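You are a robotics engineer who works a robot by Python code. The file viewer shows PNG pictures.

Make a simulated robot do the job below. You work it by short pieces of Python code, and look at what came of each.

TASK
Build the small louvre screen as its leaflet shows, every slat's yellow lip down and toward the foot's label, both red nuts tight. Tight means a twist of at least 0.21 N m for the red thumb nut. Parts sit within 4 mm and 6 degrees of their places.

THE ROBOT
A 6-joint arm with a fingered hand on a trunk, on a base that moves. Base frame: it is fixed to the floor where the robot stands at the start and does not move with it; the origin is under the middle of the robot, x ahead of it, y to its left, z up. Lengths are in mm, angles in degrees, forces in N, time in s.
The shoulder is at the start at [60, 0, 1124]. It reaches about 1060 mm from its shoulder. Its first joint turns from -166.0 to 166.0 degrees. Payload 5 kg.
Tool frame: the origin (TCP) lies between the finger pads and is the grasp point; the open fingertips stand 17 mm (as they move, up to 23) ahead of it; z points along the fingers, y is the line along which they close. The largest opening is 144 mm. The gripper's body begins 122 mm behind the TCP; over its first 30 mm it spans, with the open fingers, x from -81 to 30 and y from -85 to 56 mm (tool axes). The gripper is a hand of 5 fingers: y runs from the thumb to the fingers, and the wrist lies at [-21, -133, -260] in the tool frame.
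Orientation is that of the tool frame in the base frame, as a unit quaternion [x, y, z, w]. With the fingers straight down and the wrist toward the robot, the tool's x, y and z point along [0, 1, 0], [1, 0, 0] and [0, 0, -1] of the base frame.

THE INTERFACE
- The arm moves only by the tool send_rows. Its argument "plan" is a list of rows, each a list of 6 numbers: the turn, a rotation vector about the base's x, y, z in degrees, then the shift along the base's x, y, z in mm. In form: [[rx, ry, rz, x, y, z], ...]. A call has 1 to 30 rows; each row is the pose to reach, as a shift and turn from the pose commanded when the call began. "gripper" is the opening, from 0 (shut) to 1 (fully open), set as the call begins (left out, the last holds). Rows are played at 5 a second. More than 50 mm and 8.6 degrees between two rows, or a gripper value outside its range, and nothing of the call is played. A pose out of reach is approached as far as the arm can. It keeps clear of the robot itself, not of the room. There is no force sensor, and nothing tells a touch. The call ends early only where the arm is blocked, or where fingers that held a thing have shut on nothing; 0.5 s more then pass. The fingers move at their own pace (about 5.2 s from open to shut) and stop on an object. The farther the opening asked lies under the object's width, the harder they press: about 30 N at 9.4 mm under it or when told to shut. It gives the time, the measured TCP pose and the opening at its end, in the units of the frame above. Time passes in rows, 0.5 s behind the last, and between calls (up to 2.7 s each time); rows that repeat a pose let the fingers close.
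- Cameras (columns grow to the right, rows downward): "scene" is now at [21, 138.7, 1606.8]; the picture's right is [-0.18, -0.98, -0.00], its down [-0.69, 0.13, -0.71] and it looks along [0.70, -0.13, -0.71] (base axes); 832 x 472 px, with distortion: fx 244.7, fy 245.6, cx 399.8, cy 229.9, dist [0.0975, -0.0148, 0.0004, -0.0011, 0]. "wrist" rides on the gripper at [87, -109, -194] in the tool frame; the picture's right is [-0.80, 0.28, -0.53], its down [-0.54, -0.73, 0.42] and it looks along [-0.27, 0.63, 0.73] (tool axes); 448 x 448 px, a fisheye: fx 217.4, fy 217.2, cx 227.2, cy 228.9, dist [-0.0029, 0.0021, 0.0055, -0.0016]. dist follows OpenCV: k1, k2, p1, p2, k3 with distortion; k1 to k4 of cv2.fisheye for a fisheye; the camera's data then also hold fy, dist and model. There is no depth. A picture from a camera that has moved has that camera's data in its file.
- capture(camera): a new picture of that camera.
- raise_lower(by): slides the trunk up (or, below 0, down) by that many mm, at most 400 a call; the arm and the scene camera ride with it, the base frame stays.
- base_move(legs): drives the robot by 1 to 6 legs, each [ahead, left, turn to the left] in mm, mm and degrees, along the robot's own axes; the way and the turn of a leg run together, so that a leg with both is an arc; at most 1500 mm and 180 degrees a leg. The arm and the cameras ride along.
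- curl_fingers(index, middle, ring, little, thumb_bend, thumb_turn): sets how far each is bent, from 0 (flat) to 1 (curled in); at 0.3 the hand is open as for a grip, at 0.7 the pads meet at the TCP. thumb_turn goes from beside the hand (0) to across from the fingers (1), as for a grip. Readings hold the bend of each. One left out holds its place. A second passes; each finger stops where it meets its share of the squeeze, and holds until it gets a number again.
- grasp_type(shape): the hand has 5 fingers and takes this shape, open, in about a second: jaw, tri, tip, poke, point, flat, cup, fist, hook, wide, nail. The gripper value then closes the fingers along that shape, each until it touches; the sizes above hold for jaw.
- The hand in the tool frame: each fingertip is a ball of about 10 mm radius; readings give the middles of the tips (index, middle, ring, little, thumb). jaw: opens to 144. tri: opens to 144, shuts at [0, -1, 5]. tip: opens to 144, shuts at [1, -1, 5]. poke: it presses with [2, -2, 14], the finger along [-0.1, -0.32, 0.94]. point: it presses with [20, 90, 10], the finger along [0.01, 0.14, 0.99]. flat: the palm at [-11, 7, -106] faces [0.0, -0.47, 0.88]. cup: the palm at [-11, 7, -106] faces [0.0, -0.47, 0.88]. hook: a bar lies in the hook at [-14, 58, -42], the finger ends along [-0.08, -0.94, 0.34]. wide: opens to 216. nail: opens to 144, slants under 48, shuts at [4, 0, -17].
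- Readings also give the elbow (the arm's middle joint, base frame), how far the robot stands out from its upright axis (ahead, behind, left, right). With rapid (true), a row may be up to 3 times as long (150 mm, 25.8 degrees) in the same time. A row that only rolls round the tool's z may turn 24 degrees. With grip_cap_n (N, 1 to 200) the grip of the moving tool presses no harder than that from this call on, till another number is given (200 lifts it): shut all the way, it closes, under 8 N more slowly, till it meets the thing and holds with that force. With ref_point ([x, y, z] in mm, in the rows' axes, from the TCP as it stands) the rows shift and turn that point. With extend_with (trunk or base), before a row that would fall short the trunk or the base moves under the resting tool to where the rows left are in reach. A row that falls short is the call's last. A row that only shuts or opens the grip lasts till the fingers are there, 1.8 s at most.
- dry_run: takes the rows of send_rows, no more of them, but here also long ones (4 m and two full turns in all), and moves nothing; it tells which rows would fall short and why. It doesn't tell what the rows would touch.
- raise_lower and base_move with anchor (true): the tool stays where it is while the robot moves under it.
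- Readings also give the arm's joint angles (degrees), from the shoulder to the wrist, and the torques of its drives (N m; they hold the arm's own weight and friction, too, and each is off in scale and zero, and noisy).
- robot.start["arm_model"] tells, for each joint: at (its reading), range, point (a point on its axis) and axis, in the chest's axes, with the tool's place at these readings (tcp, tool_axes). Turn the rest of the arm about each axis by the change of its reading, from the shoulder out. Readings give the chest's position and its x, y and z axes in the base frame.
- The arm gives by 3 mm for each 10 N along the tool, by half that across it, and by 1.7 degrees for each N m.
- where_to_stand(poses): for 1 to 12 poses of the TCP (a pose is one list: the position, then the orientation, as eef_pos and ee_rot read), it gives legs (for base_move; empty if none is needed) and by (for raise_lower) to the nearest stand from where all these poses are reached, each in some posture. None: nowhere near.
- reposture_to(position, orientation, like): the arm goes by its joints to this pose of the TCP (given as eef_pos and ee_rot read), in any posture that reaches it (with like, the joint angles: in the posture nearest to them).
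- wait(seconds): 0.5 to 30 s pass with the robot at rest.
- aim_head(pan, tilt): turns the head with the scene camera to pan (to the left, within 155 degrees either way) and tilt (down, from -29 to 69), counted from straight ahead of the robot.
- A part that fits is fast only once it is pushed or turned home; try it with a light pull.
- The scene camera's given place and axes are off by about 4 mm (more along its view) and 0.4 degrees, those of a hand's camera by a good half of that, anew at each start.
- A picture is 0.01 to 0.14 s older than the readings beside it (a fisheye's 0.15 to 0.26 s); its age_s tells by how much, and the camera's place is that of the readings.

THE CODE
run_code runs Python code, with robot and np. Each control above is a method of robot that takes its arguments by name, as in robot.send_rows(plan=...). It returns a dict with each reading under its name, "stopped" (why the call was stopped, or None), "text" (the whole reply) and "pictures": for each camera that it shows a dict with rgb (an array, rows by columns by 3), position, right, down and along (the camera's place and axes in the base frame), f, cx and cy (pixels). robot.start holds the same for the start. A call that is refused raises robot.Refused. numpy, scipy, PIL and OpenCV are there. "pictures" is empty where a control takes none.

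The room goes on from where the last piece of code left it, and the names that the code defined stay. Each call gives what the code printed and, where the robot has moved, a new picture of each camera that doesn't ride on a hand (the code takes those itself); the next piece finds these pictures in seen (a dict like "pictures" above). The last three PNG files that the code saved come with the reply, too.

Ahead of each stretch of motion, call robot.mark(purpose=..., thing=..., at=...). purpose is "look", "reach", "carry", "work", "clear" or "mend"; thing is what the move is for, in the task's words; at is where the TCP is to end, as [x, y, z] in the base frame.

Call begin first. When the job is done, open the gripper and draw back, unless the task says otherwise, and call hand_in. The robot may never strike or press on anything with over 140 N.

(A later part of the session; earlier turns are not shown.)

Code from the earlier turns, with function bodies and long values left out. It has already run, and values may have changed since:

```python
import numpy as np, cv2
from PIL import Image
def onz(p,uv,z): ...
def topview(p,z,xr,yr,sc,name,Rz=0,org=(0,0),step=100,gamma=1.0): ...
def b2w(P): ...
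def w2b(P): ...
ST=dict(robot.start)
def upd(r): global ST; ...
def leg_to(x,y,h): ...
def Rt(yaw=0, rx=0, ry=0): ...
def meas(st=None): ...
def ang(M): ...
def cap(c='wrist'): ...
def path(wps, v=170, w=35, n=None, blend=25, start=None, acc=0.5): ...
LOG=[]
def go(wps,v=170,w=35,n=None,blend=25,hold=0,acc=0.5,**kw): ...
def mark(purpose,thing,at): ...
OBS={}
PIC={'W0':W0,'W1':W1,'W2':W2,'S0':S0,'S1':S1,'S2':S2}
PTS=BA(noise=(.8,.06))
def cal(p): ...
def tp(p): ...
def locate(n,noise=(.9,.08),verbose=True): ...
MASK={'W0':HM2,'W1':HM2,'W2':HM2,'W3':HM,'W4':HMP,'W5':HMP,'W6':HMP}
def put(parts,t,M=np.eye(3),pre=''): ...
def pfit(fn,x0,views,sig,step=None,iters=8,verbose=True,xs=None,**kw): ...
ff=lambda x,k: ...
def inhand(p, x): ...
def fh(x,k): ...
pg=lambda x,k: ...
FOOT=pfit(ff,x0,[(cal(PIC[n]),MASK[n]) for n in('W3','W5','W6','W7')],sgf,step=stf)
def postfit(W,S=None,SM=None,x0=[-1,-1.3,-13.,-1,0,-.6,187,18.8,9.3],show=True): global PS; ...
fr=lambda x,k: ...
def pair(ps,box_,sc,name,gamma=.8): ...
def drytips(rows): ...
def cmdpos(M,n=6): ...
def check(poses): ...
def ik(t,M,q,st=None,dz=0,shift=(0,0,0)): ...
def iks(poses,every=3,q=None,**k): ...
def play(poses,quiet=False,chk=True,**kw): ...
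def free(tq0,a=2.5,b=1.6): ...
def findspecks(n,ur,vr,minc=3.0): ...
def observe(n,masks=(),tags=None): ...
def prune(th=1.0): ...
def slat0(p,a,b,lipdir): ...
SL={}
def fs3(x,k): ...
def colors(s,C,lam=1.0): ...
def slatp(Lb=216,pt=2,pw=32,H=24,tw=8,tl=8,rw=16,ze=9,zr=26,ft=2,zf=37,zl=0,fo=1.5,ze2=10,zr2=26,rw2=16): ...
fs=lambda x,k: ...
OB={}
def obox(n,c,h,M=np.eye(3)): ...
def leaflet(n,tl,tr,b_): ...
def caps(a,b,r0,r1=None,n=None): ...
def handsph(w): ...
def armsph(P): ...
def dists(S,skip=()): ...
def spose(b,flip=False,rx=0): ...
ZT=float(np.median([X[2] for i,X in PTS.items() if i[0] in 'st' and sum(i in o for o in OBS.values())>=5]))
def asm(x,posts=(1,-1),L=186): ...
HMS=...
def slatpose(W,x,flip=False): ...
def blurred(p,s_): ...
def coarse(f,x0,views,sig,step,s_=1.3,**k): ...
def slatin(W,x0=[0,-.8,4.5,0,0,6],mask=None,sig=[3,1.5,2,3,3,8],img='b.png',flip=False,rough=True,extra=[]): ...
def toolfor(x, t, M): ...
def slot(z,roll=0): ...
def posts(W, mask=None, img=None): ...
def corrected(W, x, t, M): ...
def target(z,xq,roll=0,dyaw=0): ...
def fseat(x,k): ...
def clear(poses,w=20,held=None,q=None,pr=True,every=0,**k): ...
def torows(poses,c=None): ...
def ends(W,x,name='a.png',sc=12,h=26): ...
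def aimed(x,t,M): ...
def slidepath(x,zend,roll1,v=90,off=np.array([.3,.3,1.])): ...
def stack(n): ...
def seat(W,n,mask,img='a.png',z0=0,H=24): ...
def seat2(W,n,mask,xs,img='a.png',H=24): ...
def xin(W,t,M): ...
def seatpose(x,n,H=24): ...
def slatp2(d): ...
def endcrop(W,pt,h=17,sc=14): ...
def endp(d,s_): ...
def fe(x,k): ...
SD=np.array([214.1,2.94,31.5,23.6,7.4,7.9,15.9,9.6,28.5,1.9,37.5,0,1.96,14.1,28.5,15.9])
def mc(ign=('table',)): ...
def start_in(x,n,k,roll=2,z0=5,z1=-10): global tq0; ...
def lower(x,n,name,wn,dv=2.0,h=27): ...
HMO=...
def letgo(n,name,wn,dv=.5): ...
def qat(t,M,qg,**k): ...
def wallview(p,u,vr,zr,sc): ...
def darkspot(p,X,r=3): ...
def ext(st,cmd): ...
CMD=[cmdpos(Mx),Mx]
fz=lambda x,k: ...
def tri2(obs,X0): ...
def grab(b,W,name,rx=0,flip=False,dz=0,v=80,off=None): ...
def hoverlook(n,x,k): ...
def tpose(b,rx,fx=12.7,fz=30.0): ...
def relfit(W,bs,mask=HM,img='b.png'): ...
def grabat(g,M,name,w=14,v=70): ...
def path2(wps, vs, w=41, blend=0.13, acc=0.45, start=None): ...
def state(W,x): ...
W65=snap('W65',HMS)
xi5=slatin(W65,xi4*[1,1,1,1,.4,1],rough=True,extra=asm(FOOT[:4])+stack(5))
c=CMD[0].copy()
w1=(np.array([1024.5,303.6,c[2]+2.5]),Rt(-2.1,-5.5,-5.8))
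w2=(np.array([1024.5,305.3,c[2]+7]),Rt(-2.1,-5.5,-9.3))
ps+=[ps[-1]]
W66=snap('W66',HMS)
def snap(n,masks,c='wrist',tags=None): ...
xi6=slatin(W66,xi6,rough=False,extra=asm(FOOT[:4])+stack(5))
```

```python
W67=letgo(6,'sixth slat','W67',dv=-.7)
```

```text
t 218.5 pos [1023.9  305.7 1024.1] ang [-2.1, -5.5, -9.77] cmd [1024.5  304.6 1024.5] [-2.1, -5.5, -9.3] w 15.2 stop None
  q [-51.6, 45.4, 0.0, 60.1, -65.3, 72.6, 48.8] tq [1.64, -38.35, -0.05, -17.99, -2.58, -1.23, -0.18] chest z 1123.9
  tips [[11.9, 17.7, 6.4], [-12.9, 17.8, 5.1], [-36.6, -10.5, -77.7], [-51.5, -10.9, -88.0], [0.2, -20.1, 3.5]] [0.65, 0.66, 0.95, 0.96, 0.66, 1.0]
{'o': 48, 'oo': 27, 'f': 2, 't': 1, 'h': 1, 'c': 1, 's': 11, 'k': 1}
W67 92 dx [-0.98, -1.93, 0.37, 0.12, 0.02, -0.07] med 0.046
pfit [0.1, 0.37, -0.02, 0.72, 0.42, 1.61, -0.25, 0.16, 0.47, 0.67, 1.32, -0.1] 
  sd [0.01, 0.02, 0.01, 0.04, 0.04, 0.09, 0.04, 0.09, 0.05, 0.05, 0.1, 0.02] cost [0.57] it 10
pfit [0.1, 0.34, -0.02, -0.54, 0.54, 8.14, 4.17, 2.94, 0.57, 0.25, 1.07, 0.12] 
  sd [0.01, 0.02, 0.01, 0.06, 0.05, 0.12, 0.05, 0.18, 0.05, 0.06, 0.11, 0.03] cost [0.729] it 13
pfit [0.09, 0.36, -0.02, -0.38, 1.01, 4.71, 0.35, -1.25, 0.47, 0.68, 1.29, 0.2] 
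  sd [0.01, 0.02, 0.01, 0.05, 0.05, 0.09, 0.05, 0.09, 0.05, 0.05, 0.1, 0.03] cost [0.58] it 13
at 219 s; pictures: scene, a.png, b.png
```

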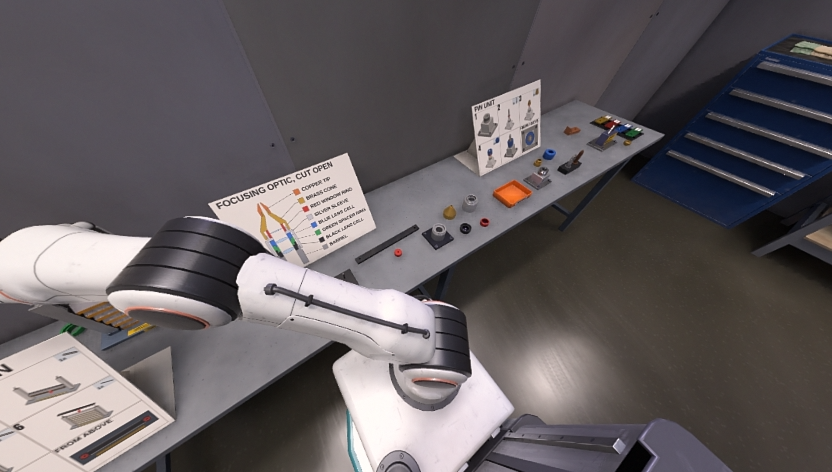

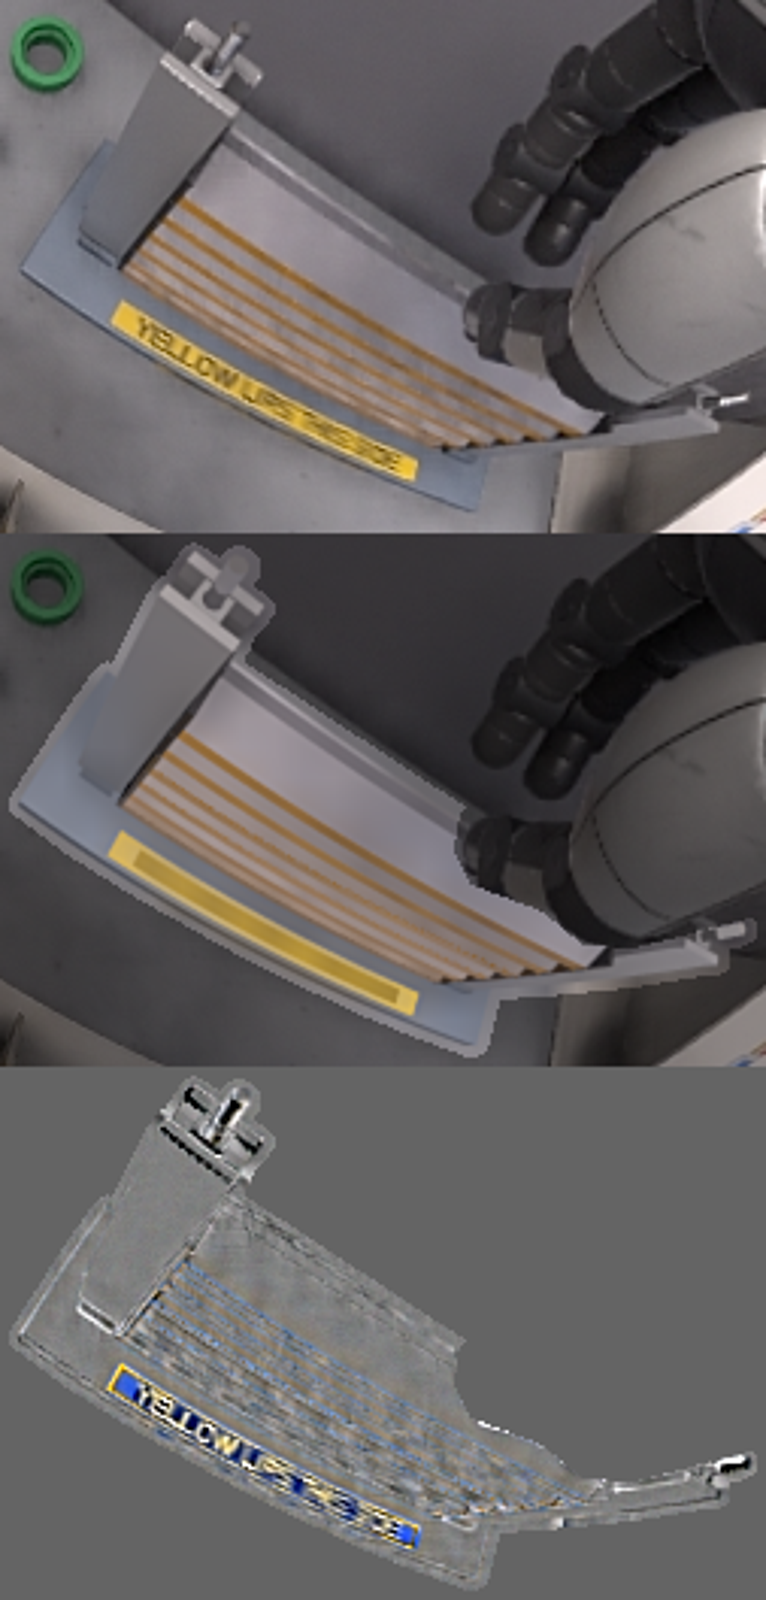

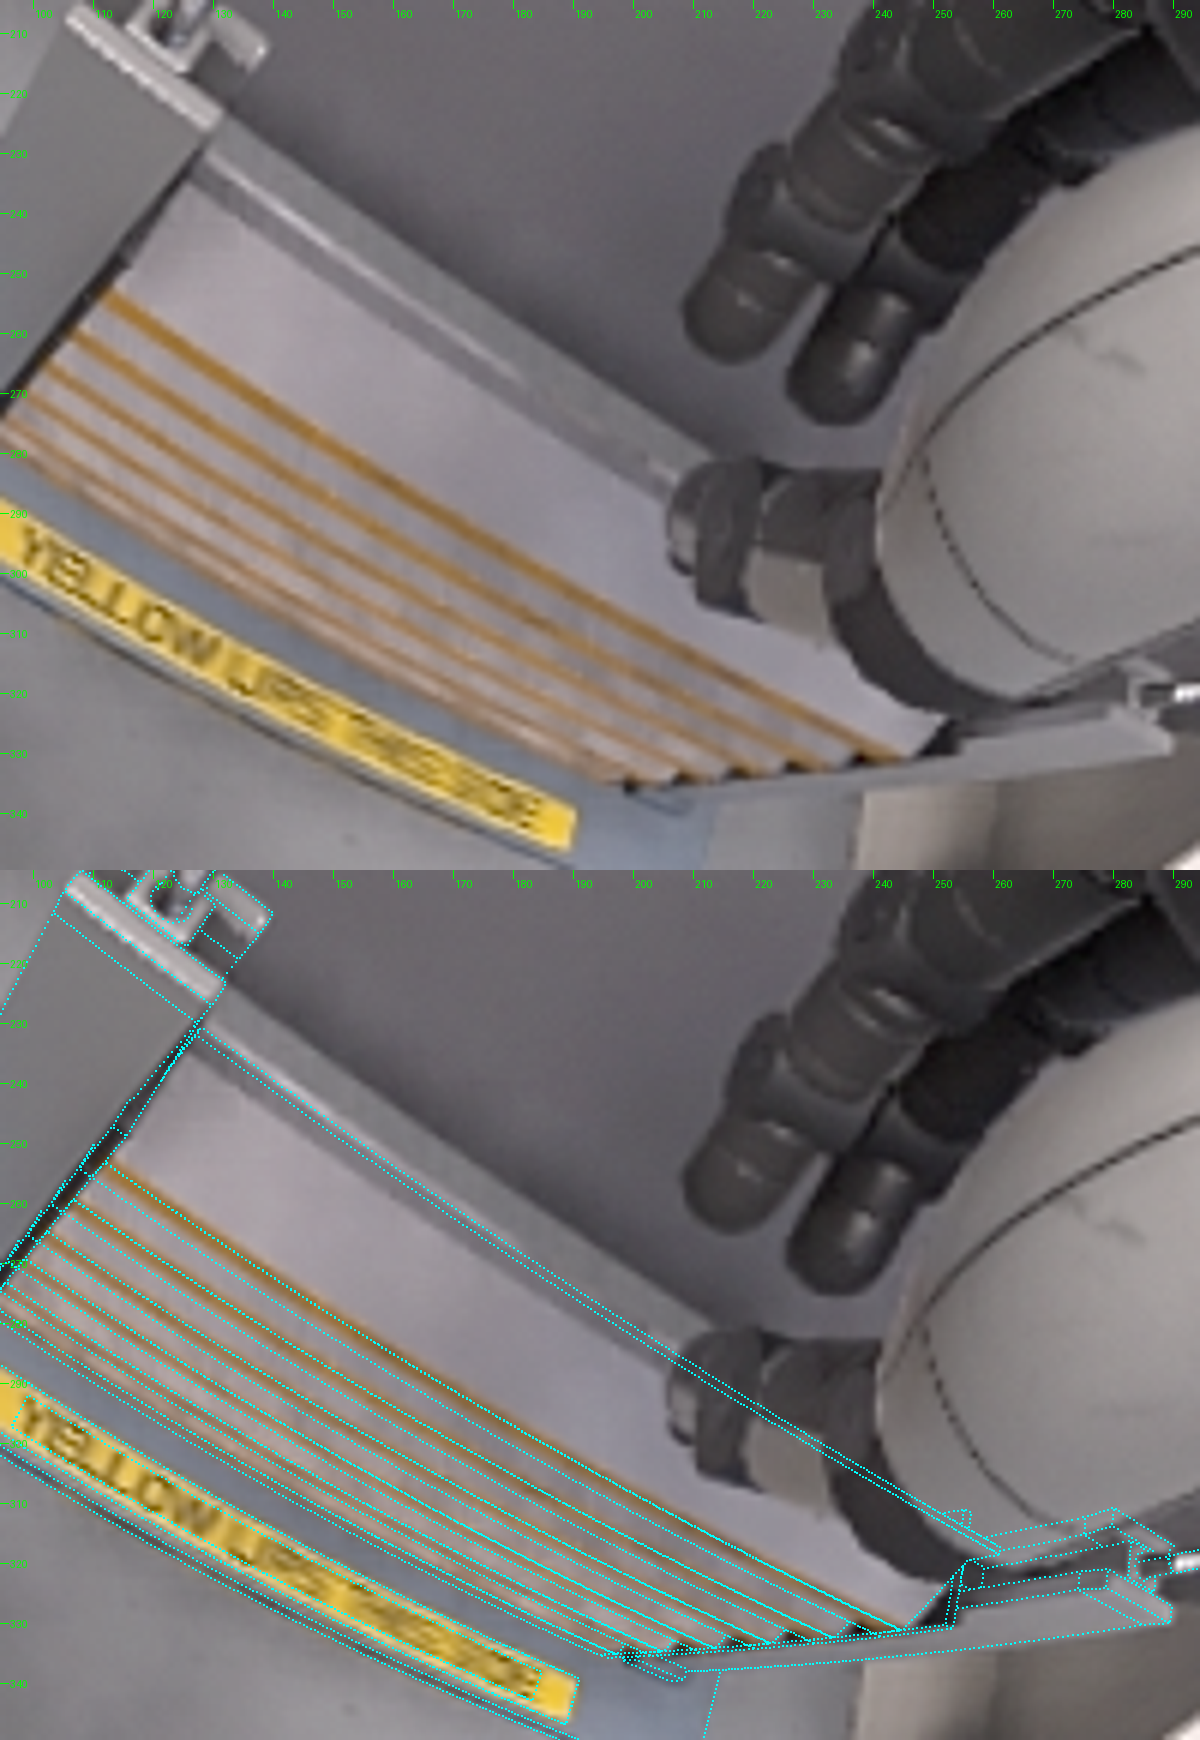

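```python
topview(cal(PIC['W11']),ZT+10,(860,1170),(470,790),3,'a.png',gamma=.7,step=50)
topview(cal(PIC['W67']),ZT+10,(860,1170),(470,790),3,'b.png',gamma=.7,step=50)
print(SL['G'],PTS[('m','nut2')],[k for k in PTS if k[0]=='m'])
gG,MG=tpose('G',17)
for sh in ((0,500,0),(0,540,0),(0,580,0),(0,620,0),(30,560,0),(30,600,0)):
    print(sh,'G',qat(gG,MG,[-20,50,0,65,-15,95,165],shift=sh),qat(gG+[0,0,230],MG,[-20,50,0,65,-15,95,165],shift=sh),'rail',qat([848,-354,838],Rt(1),[70,60,0,60,60,60,-70],shift=sh))
```

```text
[1018.4  621.6 -180.5] [1107.5  689.8  836.5] [('m', 'bore'), ('m', 'hfl'), ('m', 'hfr'), ('m', 'rh'), ('m', 'nut'), ('m', 'blue'), ('m', 'bore2'), ('m', 'green'), ('m', 'nut2'), ('m', 'ltr'), ('m', 'lbr')]
(0, 500, 0) G ([-29.0, 58.0, 57.0, -21.0, 100.0, 176.0], np.float64(0.0)) ([-29.0, 52.0, 35.0, -46.0, 143.0, 155.0], np.float64(0.0)) rail ([68.0, 65.0, 50.0, 23.0, 68.0, -109.0], np.float64(0.0))
(0, 540, 0) G ([-26.0, 54.0, 64.0, -20.0, 97.0, 175.0], np.float64(0.0)) ([-26.0, 45.0, 45.0, -42.0, 136.0, 157.0], np.float64(0.0)) rail ([69.0, 79.0, 24.0, 15.0, 80.0, -105.0], np.float64(0.0))
(0, 580, 0) G ([-23.0, 51.0, 69.0, -20.0, 94.0, 173.0], np.float64(0.0)) ([-23.0, 41.0, 53.0, -40.0, 132.0, 156.0], np.float64(0.0)) rail ([70.0, 86.0, 12.0, 14.0, 80.0, -103.0], np.float64(12.1))
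(0, 620, 0) G ([-20.0, 48.0, 73.0, -20.0, 92.0, 170.0], np.float64(0.0)) ([-20.0, 38.0, 58.0, -39.0, 129.0, 155.0], np.float64(0.0)) rail ([71.0, 86.0, 12.0, 17.0, 74.0, -103.0], np.float64(26.2))
(30, 560, 0) G ([-26.0, 48.0, 75.0, -18.0, 90.0, 176.0], np.float64(0.0)) ([-26.0, 37.0, 60.0, -36.0, 126.0, 162.0], np.float64(0.0)) rail ([72.0, 86.0, 12.0, 12.0, 87.0, -106.0], np.float64(1.6))
(30, 600, 0) G ([-22.0, 45.0, 79.0, -18.0, 88.0, 174.0], np.float64(0.0)) ([-22.0, 33.0, 65.0, -35.0, 124.0, 160.0], np.float64(0.0)) rail ([73.0, 86.0, 12.0, 15.0, 81.0, -105.0], np.float64(15.8))
at 219 s; pictures: a.png, b.png
```

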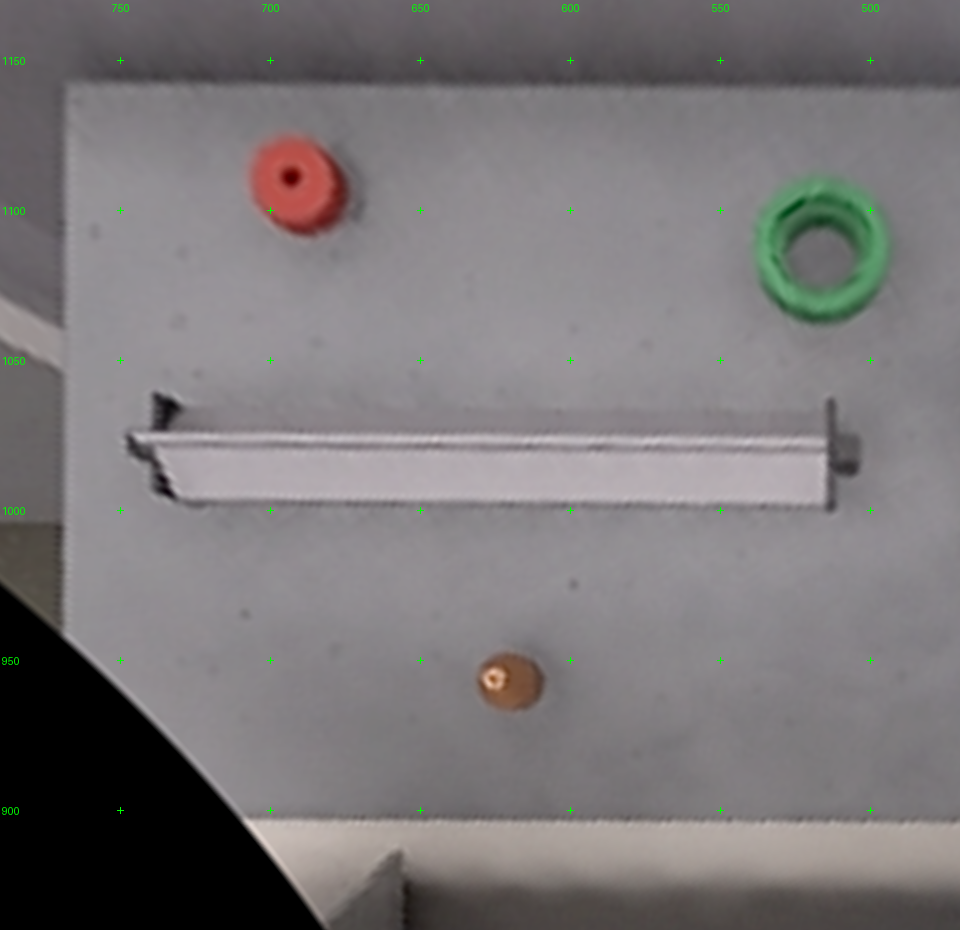

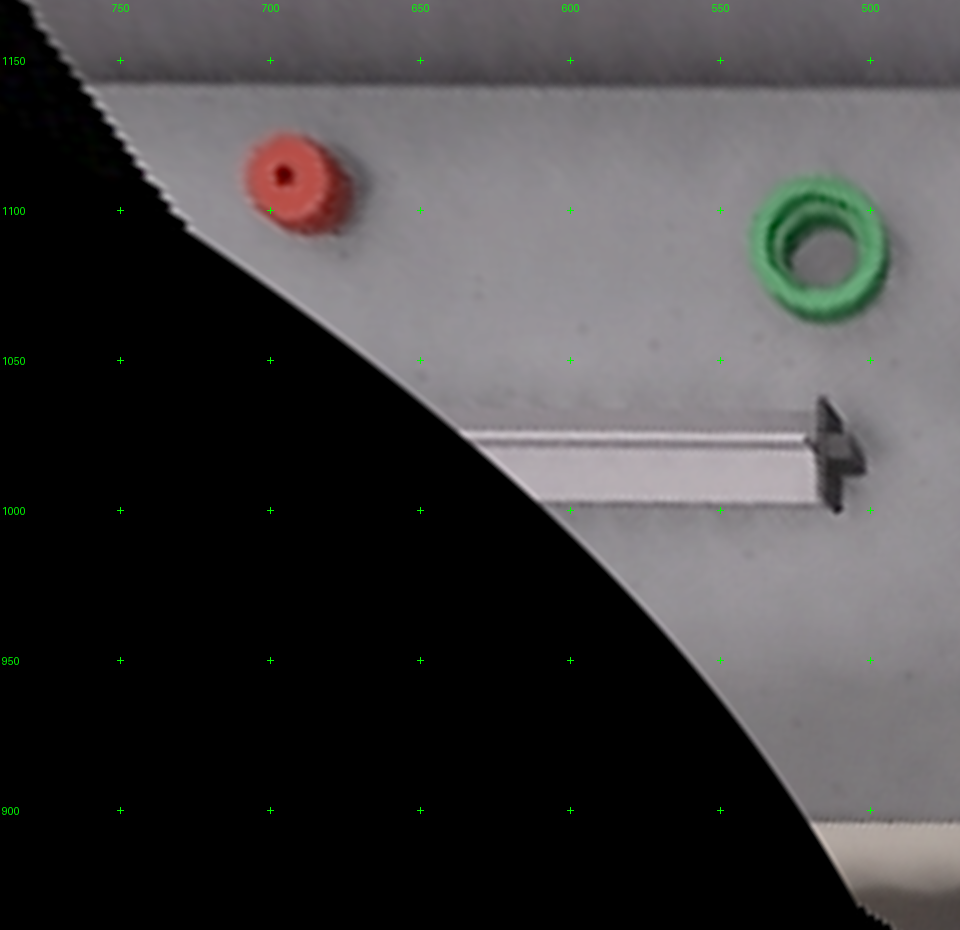

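```python
p11=cal(PIC['W11']); print('cam',p11['position'])
c=p11['position']; tipxy=np.array([943.5,625.5]); basexy=np.array([942.8,619.5]); 
b0=c[:2]+(basexy-c[:2])*(c[2]-ZT-4)/(c[2]-ZT-10); print('copper base',b0,'tip z',c[2]-(b0[1]-c[1])/(tipxy[1]-c[1])*(c[2]-ZT-10))
obox('copper',[943,621,826],[10,10,7]); obox('coppertip',[943,621,837],[5,5,8]); obox('green',[1086,516,828],[22,22,9]); obox('nut2',[1107.5,689.8,828],[14,14,9])
for sh,dz in (((0,660,0),0),((-30,640,0),0),((0,620,0),-50)):
    q=clear([(gG+[0,0,h],MG) for h in (150,100,50,0)],w=16,q=np.array([-20.,50,0,65,-15,95,165]),shift=sh,dz=dz)
N2=np.array([1107.5,689.8,ZT+12.5]); H_=handsph(38); res=[]
wn=OB['wall'][2][:,0]; w0=OB['wall'][0]@wn-100
for yaw in range(-120,121,10):
  for rx in range(-30,31,5):
    for ry in range(-30,31,5):
        M=Rt(yaw,rx,ry); t=N2-M@[0,-1,5]; S=H_[:,:3]@M.T+t; cw=(w0-S@wn-H_[:,3]).min(); ca=w0-(t+M@[-21,-133,-260])@wn-68
        if cw>4 and ca>12: res.append((round(np.hypot(rx*1.8,ry),1),yaw,rx,ry,round(cw),round(ca),(t+M@[-21,-133,-260]).round().tolist()))
res.sort(); [print(r) for r in res[:12]]
Image.fromarray(PIC['S0']['rgb']).resize((1664,944),Image.BICUBIC).save('a.png')
```

```text
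cam [ 920.2  513.7 1196.9]
copper base [943.2 621.2] tip z 843.7022839258175
4 rows;  clear {('arm', 'wall'): (35, 2), ('hand', 'louvrestrut15'): (36, 3), ('hand', 'table'): (17, 3), ('hand', 'copper'): (12, 3), ('hand', 'coppertip'): (7, 3)} 
  qmin [-16.5  36.9  70.8 -30.3  90.2 160. ] qmax [-16.5  46.4  77.1 -20.5 111.5 168. ] qend [-16.5  46.4  77.1 -20.5  90.2 168. ] maxstep [0.  3.9 3.3 3.9 7.9 3.3]
4 rows;  clear {('arm', 'wall'): (34, 2), ('hand', 'louvrestrut15'): (36, 3), ('hand', 'table'): (17, 3), ('hand', 'copper'): (12, 3), ('hand', 'coppertip'): (7, 3)} 
  qmin [-17.4  43.8  59.6 -33.3  96.  158. ] qmax [-17.4  52.2  66.8 -22.7 117.7 166.9] qend [-17.4  52.2  66.8 -22.7  96.  166.9] maxstep [0.  3.6 3.7 4.3 8.3 3.7]
4 rows;  clear {('arm', 'wall'): (34, 3), ('hand', 'louvrestrut15'): (36, 3), ('hand', 'table'): (17, 3), ('hand', 'copper'): (12, 3), ('hand', 'coppertip'): (7, 3)} 
  qmin [-19.8  37.9  62.1 -35.1  98.1 158.2] qmax [-19.8  44.6  72.5 -22.8 122.3 168.4] qend [-19.8  44.6  72.5 -22.8  98.1 168.4] maxstep [0.  3.1 4.8 5.  9.2 4.3]
(np.float64(15.0), -80, 0, 15, 7, 89, [997.0, 804.0, 1083.0])
(np.float64(17.5), -80, -5, 15, 10, 93, [993.0, 825.0, 1070.0])
(np.float64(17.5), -70, -5, 15, 5, 115, [972.0, 803.0, 1070.0])
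(np.float64(20.0), -90, 0, 20, 6, 89, [997.0, 822.0, 1074.0])
(np.float64(20.0), -80, 0, 20, 18, 110, [976.0, 801.0, 1074.0])
(np.float64(20.0), -70, 0, 20, 7, 128, [959.0, 776.0, 1074.0])
(np.float64(21.9), -90, -5, 20, 6, 89, [997.0, 842.0, 1062.0])
(np.float64(21.9), -90, 5, 20, 6, 89, [997.0, 800.0, 1085.0])
(np.float64(21.9), -80, -5, 20, 18, 114, [972.0, 821.0, 1062.0])
(np.float64(21.9), -80, 5, 20, 18, 107, [980.0, 779.0, 1085.0])
(np.float64(21.9), -70, -5, 20, 8, 135, [952.0, 795.0, 1062.0])
(np.float64(21.9), -70, 5, 20, 6, 120, [966.0, 756.0, 1085.0])
at 219 s; pictures: a.png
```

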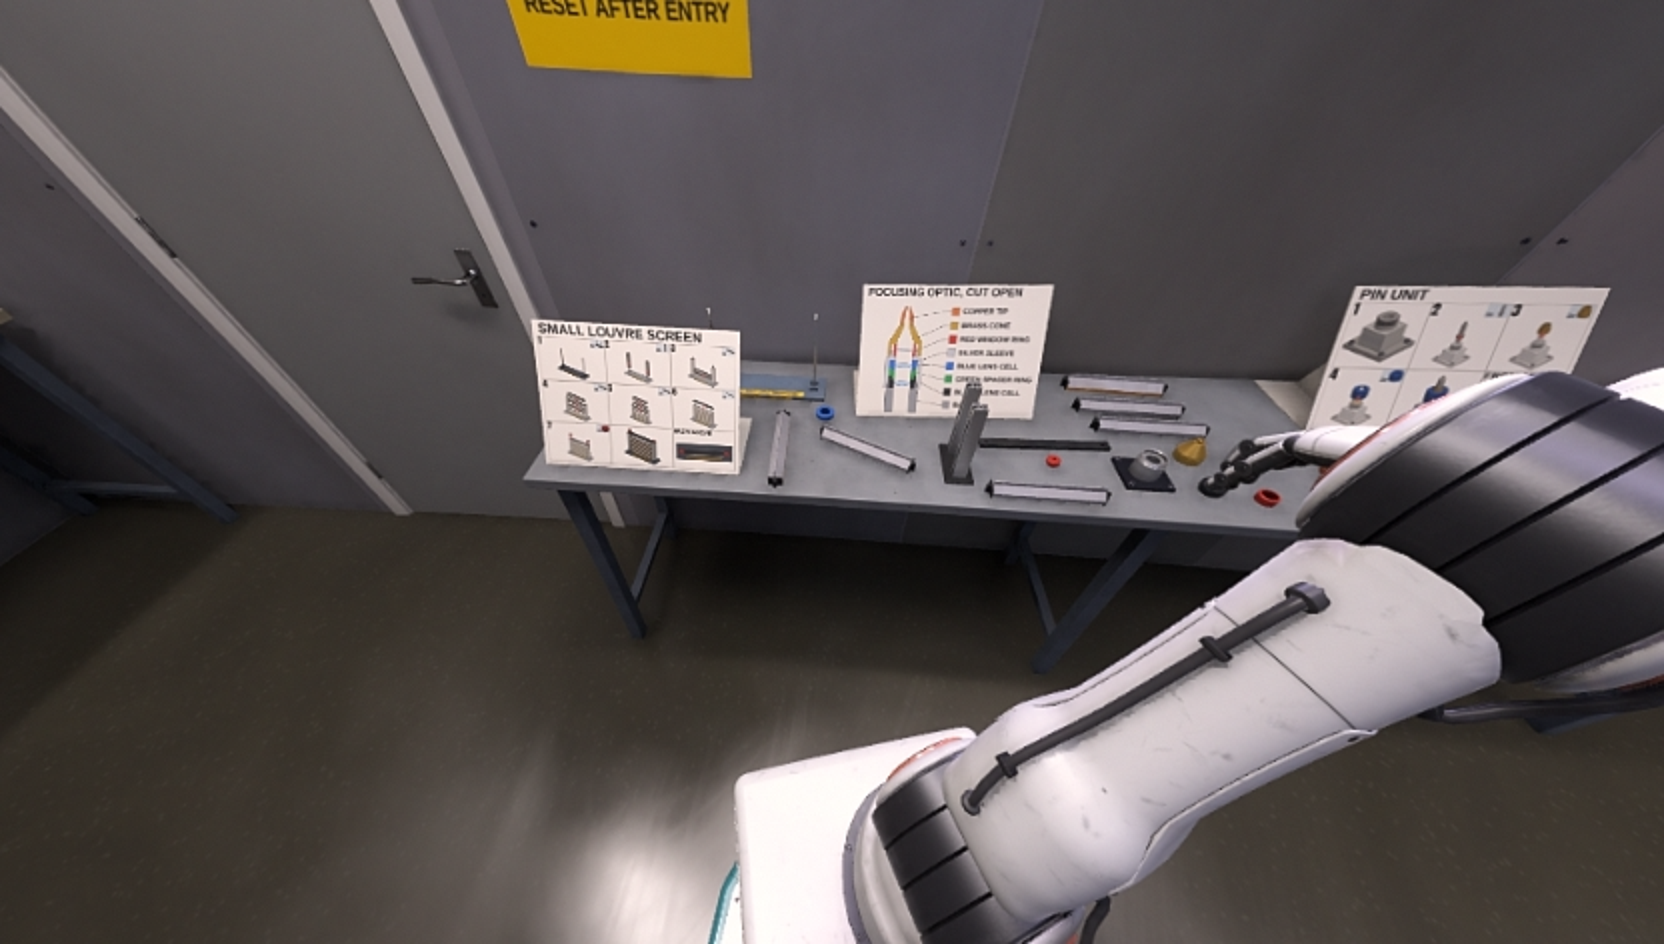

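```python
print('left leg',onz(cal(PIC['S0']),np.array([[319.,319.]]),0))
e=(np.array([1000,315,1078.]),Rt(-6,0,-2)); ps=path([e],v=110,w=20); clear(ps,w=16)
mark('clear','sixth slat',e[0]); play(ps)
gG,MG=tpose('G',15.5); mark('reach','seventh slat',gG)
x0_,y0_,h0_=ST['robot x, y, heading']; d=b2w(np.array([-12,655.,0])); leg=leg_to(x0_+d[0],y0_+d[1],h0_); print(leg)
r=upd(robot.base_move(legs=[leg],anchor=True)); print(r['text'])
print(meas()[0],ang(meas()[1]),w2b(ST['chest position']))
```

```text
left leg [696.  728.7   0. ]
6 rows;  clear {('hand', 'stack'): (22, 0)} 
  qmin [-51.4  40.2  59.2 -64.5  71.9  46.1] qmax [-50.8  44.4  61.2 -56.5  75.9  49.2] qend [-50.8  40.2  59.2 -56.5  75.9  46.1] maxstep [0.2 1.3 0.6 2.4 1.2 1. ]
t 220.2 pos [1000.9  315.3 1077.9] ang [-6.03, 0.22, -2.35] cmd [1000.  315. 1078.] [-6.0, 0.0, -2.0] w 15.3 stop None
  q [-50.9, 40.9, 0.0, 57.9, -56.7, 77.0, 45.1] tq [2.31, -36.38, 0.42, -18.48, -2.17, -1.46, -0.3] chest z 1123.9
  tips [[11.9, 17.7, 6.4], [-12.9, 17.8, 5.1], [-36.6, -10.5, -77.7], [-51.5, -10.9, -88.0], [0.2, -20.1, 3.5]] [0.65, 0.66, 0.95, 0.96, 0.66, 1.0]
[-7.426982073299951, 655.0678132356092, 0.0]
time_s: 233.6
eef_pos: [1048.7, 33.1, 1078.1]
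ee_rot: [0.828, 0.56, -0.018, 0.012]
width: 15.3
shape: tri
bend: [0.65, 0.66, 0.95, 0.96, 0.66, 1.0]
fingertips: [[11.9, 17.7, 6.4], [-12.9, 17.8, 5.1], [-36.6, -10.5, -77.7], [-51.5, -10.9, -88.0], [0.2, -20.1, 3.5]]
joint angles: [17.0, 3.9, 0.0, 110.6, 0.8, 33.8, -27.1]
joint torques: [2.19, -21.47, 0.49, -19.39, 0.26, -1.87, -0.28]
elbow: [593.5, 282.5, 1474.1]
trunk travel left (down, up): [-533.0, 57.0]
robot x, y, heading: [479.8, 333.3, -15.5]
stands out: [701.0, 319.0, 319.0, 319.0]
chest position: [482.2, 331.2, 1124.0]
chest axes: [[0.9629, -0.2697, -0.0008], [0.2697, 0.9629, 0.0], [0.0008, -0.0002, 1.0]]
head pan, tilt: [-33.9, 52.0]
[1004.4  303.4 1078.1] [-6.9  0.  -2.5] [ 380.   444.7 1124. ]
at 234 s; pictures: scene
```

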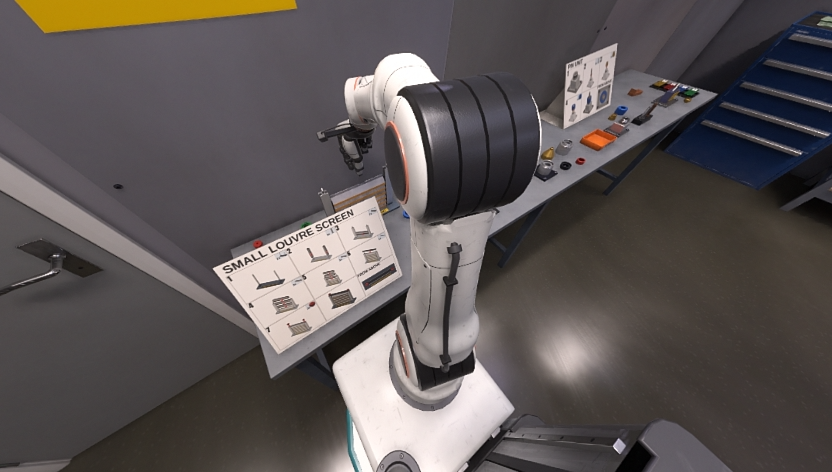

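```python
def resync(n=16):
    global CMD
    out=[]
    for k in range(n):
        d=np.array([5,0,0])+(k/n+np.array([0,.3,.6]))%1; T,_=drytips([[0,0,0,*d.tolist()]]); out.append(w2b(T-d))
    T=np.mean(out,0); F=np.array(ST['fingertips']); M=meas()[1]
    CMD=[(T-F@M.T).mean(0),M]; print('CMD',CMD[0],ang(M).round(2).tolist(),'meas',meas()[0])
resync()
W68=snap('W68',HMO); print(tp(W68)[0]-CMD[0],ang(tp(W68)[1]))
yG=SL['G'][2]
ps=path2([(np.array([1000,400,1100.]),Rt(-55,3)),(np.array([995,540,1075.]),Rt(-125,10)),(np.array([1002,612,985.]),Rt(-172,15)),(gG+[-2,0,62],MG),(gG+[0,0,24],MG)],[150,160,150,120,80],blend=.2)
ps+=[ps[-1]]; clear(ps,w=18,every=4); print(check(ps+[(gG,MG)]))
```

```text
CMD [1004.7  304.1 1078.1] [-6.86, 0.02, -2.48] meas [1004.4  303.4 1078.1]
{'o': 50, 'oo': 29, 'f': 2, 't': 2, 'h': 2, 'c': 1, 's': 16, 'k': 2}
W68 104 dx [-2.6, -0.99, -0.2, 0.02, -0.07, 0.03] med 0.057
[-0.8 -0.2 -0.4] [-6.9  0.2 -2.3]
0 [1004.5  307.6 1078.9] [-8.6  0.1 -2.3] [ 16.    3.5 111.   -2.3  33.3 -21.7] elbow [ 498.3  428.5 1474.8] wrist [ 871.4  317.1 1339.9]
4 [1001.7  366.2 1092.3] [-38.    1.7  -0.6] [  1.5   2.9 109.3 -43.6  49.4  41. ] elbow [ 496.9  443.7 1475.5] wrist [ 891.2  428.7 1356.5]
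8 [ 998.9  430.6 1094.5] [-70.2   4.4   0.7] [-10.1  10.7  98.8 -57.5  79.8  70.1] elbow [ 543.1  462.9 1464.4] wrist [ 937.4  528.4 1363.9]
12 [ 996.6  495.1 1083. ] [-102.4    7.8    1. ] [-15.8  21.8  84.7 -59.5 105.9  88.8] elbow [ 601.9  489.5 1438. ] wrist [ 992.3  595.1 1358.5]
16 [ 996.5  555.  1056.2] [-134.7   11.     0.3] [-17.7  31.5  73.4 -53.9 121.2 111.1] elbow [ 648.7  509.7 1405.2] wrist [1037.3  628.8 1336.9]
20 [1001.3  604.1  994.2] [-166.8   14.5    0.2] [-18.1  38.   71.4 -36.  113.9 146.6] elbow [ 677.1  520.3 1378.8] wrist [1058.6  640.4 1279.3]
24 [1011.2  621.5  910.7] [179.7  15.5   0. ] [-18.   44.7  72.2 -24.7 100.8 164.6] elbow [ 704.1  528.2 1347.9] wrist [1070.2  642.5 1197.1]
28 [1012.8  621.7  880.9] [179.5  15.5  -0. ] [-18.   47.1  72.5 -23.   97.2 166. ] elbow [ 712.9  530.7 1336. ] wrist [1071.9  642.5 1167.3]
29 rows;  clear {('hand', 'rodL'): (35, 10), ('hand', 'wall'): (11, 15), ('arm', 'wall'): (27, 26), ('hand', 'coppertip'): (25, 27), ('hand', 'copper'): (32, 27)} 
  qmin [-18.2   2.1  71.4 -59.5  33.3 -21.7] qmax [ 16.   47.1 111.6  -2.3 121.2 166. ] qend [-18.   47.1  72.5 -23.   97.2 166. ] maxstep [ 4.   2.8  3.7 13.3  8.  19.7]
True
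at 234 s; pictures: scene
```

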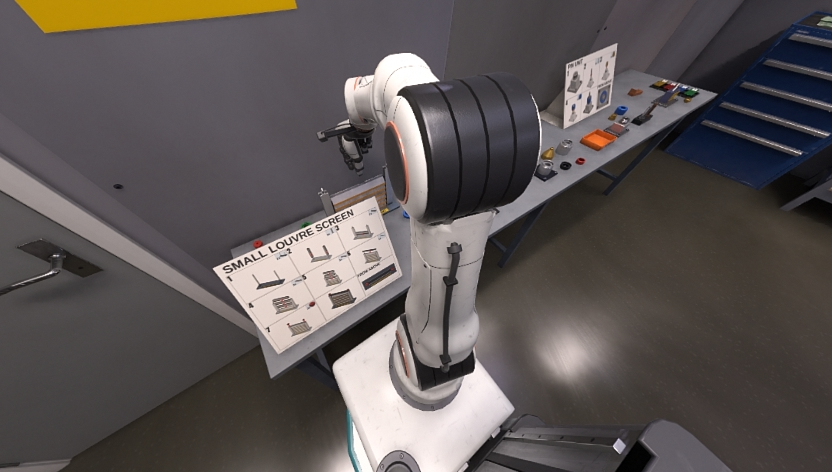

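```python
ps=path2([(np.array([998,400,1100.]),Rt(-55,5)),(np.array([985,540,1075.]),Rt(-125,14)),(np.array([993,612,985.]),Rt(-172,16.5)),(gG+[-3,0,62],MG),(gG+[0,0,24],MG)],[150,160,150,120,80],blend=.2)
ps+=[ps[-1]]; clear(ps,w=18); assert mc()>=22 and len(ps)<=30
mark('reach','seventh slat',gG); play(ps)
print(ext(*LOG[-1]))
W69=snap('W69',HMO); off=relfit(W69,'G',HMO)
Image.fromarray(W69['rgb']).resize((896,896),Image.BICUBIC).save('a.png')
```

```text
29 rows;  clear {('hand', 'rodL'): (35, 10), ('hand', 'wall'): (29, 14), ('hand', 'louvre'): (32, 18), ('arm', 'wall'): (27, 26), ('hand', 'coppertip'): (25, 27), ('hand', 'copper'): (32, 27)} 
  qmin [-18.4   2.3  72.5 -55.8  33.4 -21.7] qmax [ 16.   47.1 111.3  -2.3 114.1 166. ] qend [-18.   47.1  72.5 -23.   97.2 166. ] maxstep [ 3.9  2.7  2.8 12.7  7.8 19. ]
t 239.9 pos [1011.4  622.6  881.2] ang [179.43, 15.61, 0.16] cmd [1012.8  621.7  880.9] [179.54, 15.5, -0.0] w 15.2 stop None
  q [-18.0, 46.8, 0.0, 72.8, -23.1, 97.1, 166.2] tq [1.79, -33.99, 0.5, -14.56, 0.06, 1.1, -0.22] chest z 1123.8
  tips [[11.9, 17.7, 6.4], [-12.9, 17.8, 5.1], [-36.6, -10.5, -77.7], [-51.5, -10.9, -88.0], [0.2, -20.1, 3.5]] [0.65, 0.66, 0.95, 0.96, 0.66, 1.0]
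(np.float64(1125.2), np.float64(1095.3), np.float64(1126.1))
{'t': 1, 's': 4, 'k': 2}
W69 7 dx [-0.6, -0.15, 0.63, -0.1, -0.07, 0.17] med 0.054
pfit [0.22, -0.12, 2.31, -0.1] 
  sd [0.04, 0.04, 0.13, 0.02] cost [0.272] it 10
off [-0.  -0.  -1.8] by landmarks [ 0.2 -0.1  0.5]
at 240 s; pictures: scene, b.png, a.png
```

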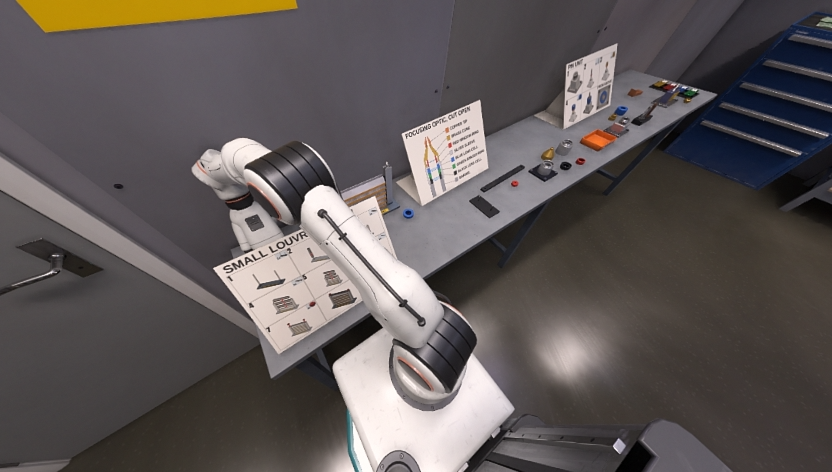

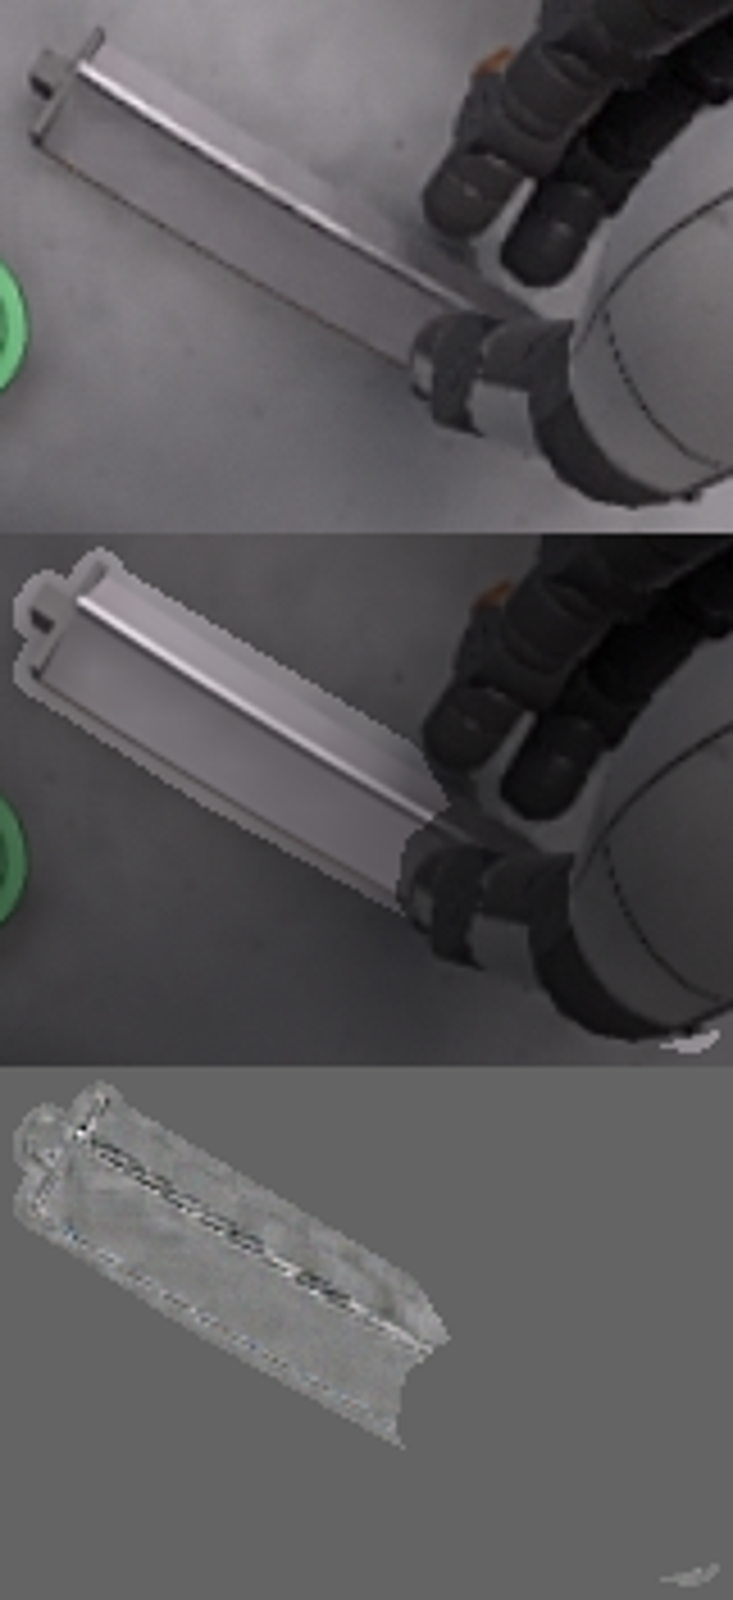

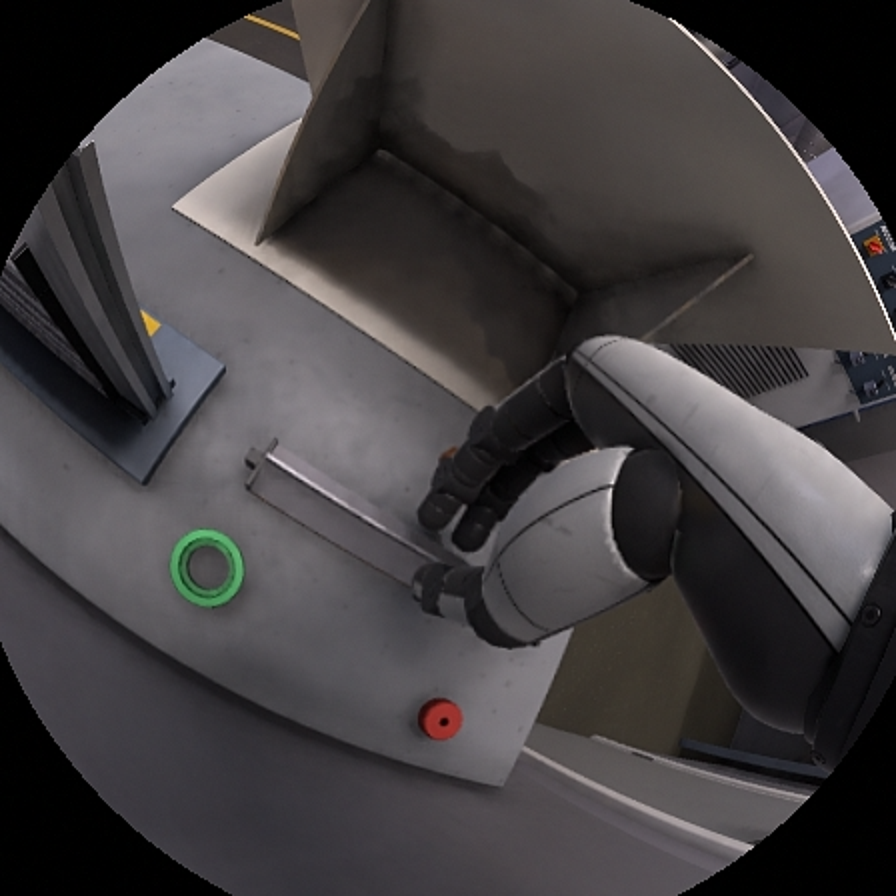

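```python
g,M=tpose('G',13.5); g=g-np.array([.1,0,-.2]); clear([(g,M)],w=15)
mark('reach','seventh slat',g); go([(g,M)],v=60); play([(g,M)]*3,gripper=0,grip_cap_n=16); print(ext(*LOG[-1]))
W70=snap('W70',HMS); xi=slatin(W70,[0,-1.5,3.2,0,0,-9])
assert ST['width']<5 and abs(xi[2]-3.3)<2.2
mark('carry','seventh slat',np.array([1024,302,1062.]))
c=CMD[0].copy(); play([(c+[-.3,0,1.5],M),(c+[-1,0,4.5],M),(c+[-2,0,11],M),(c+[-4,0,21],M),(c+[-6,0,28],M),(c+[-6,0,28],M)])
W71=snap('W71',HMS); xi=slatin(W71,[xi[0],0,3.,2,0,5])
```

```text
1 rows;  clear {('hand', 'table'): (18, 0), ('hand', 'copper'): (15, 0), ('hand', 'coppertip'): (10, 0), ('arm', 'wall'): (17, 0)} 
  qmin [-17.5  50.6  70.1 -23.   98.2 164.9] qmax [-17.5  50.6  70.1 -23.   98.2 164.9] qend [-17.5  50.6  70.1 -23.   98.2 164.9] maxstep 
t 241.3 pos [1011.4  621.   856.6] ang [179.34, 13.67, -0.16] cmd [1013.   621.7  856.9] [179.54, 13.5, 0.0] w 15.2 stop None
  q [-17.5, 50.2, 0.0, 70.7, -22.8, 97.7, 165.2] tq [1.69, -35.19, 0.53, -14.01, 0.32, 1.14, -0.22] chest z 1123.8
  tips [[11.9, 17.7, 6.4], [-12.9, 17.8, 5.1], [-36.6, -10.5, -77.7], [-51.5, -10.9, -88.0], [0.2, -20.1, 3.5]] [0.65, 0.66, 0.95, 0.96, 0.66, 1.0]
t 242.7 pos [1012.   620.8  858.4] ang [179.35, 13.51, -0.14] cmd [1013.   621.7  856.9] [179.54, 13.5, 0.0] w 3.5 stop None
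  q [-17.5, 50.2, 0.0, 70.6, -23.0, 98.1, 165.1] tq [2.1, -32.54, -0.04, -13.51, -0.01, 0.76, -0.35] chest z 1123.9
  tips [[12.0, 8.3, 4.2], [-12.7, 13.5, 4.7], [-34.9, -10.0, -83.3], [-51.7, -10.5, -91.9], [0.2, -11.7, 3.9]] [0.7, 0.69, 0.97, 0.98, 0.69, 1.0]
(np.float64(1136.2), np.float64(1103.4), np.float64(1135.8))
{'t': 1, 's': 5, 'k': 2}
W70 8 dx [-0.04, 0.51, 0.79, -0.24, -0.03, 0.2] med 0.097
pfit [-1.37, -2.21, 2.44, 0.3, 0.72, -7.08] 
  sd [0.04, 0.04, 0.06, 0.02, 0.04, 0.05] cost [0.257] it 11
  slat in bench [1020.44, 621.24, 822.94] [179.32, 0.71, 6.54]
t 244.4 pos [1007.9  621.2  884.9] ang [179.49, 13.32, 0.32] cmd [1007.   621.7  884.9] [179.54, 13.5, 0.0] w 2.2 stop None
  q [-17.9, 47.6, 0.0, 71.4, -24.3, 100.7, 164.6] tq [2.3, -34.46, 0.31, -14.47, 0.11, 1.33, -0.3] chest z 1123.8
  tips [[12.0, 8.3, 4.2], [-11.5, 11.1, 4.5], [-35.8, -7.1, -89.8], [-50.9, -8.6, -98.2], [0.0, -9.2, 3.0]] [0.7, 0.7, 1.0, 1.0, 0.7, 1.0]
{'t': 1, 's': 5, 'k': 2}
W71 8 dx [0.5, 1.16, 1.27, 0.05, 0.02, 0.11] med 0.095
pfit [-0.92, 0.47, 2.63, 4.59, 2.8, 4.29] 
  sd [0.03, 0.04, 0.06, 0.02, 0.04, 0.07] cost [0.26] it 6
  slat in bench [1018.95, 621.2, 849.22] [-176.76, 4.19, 17.57]
at 244 s; pictures: scene, b.png
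```

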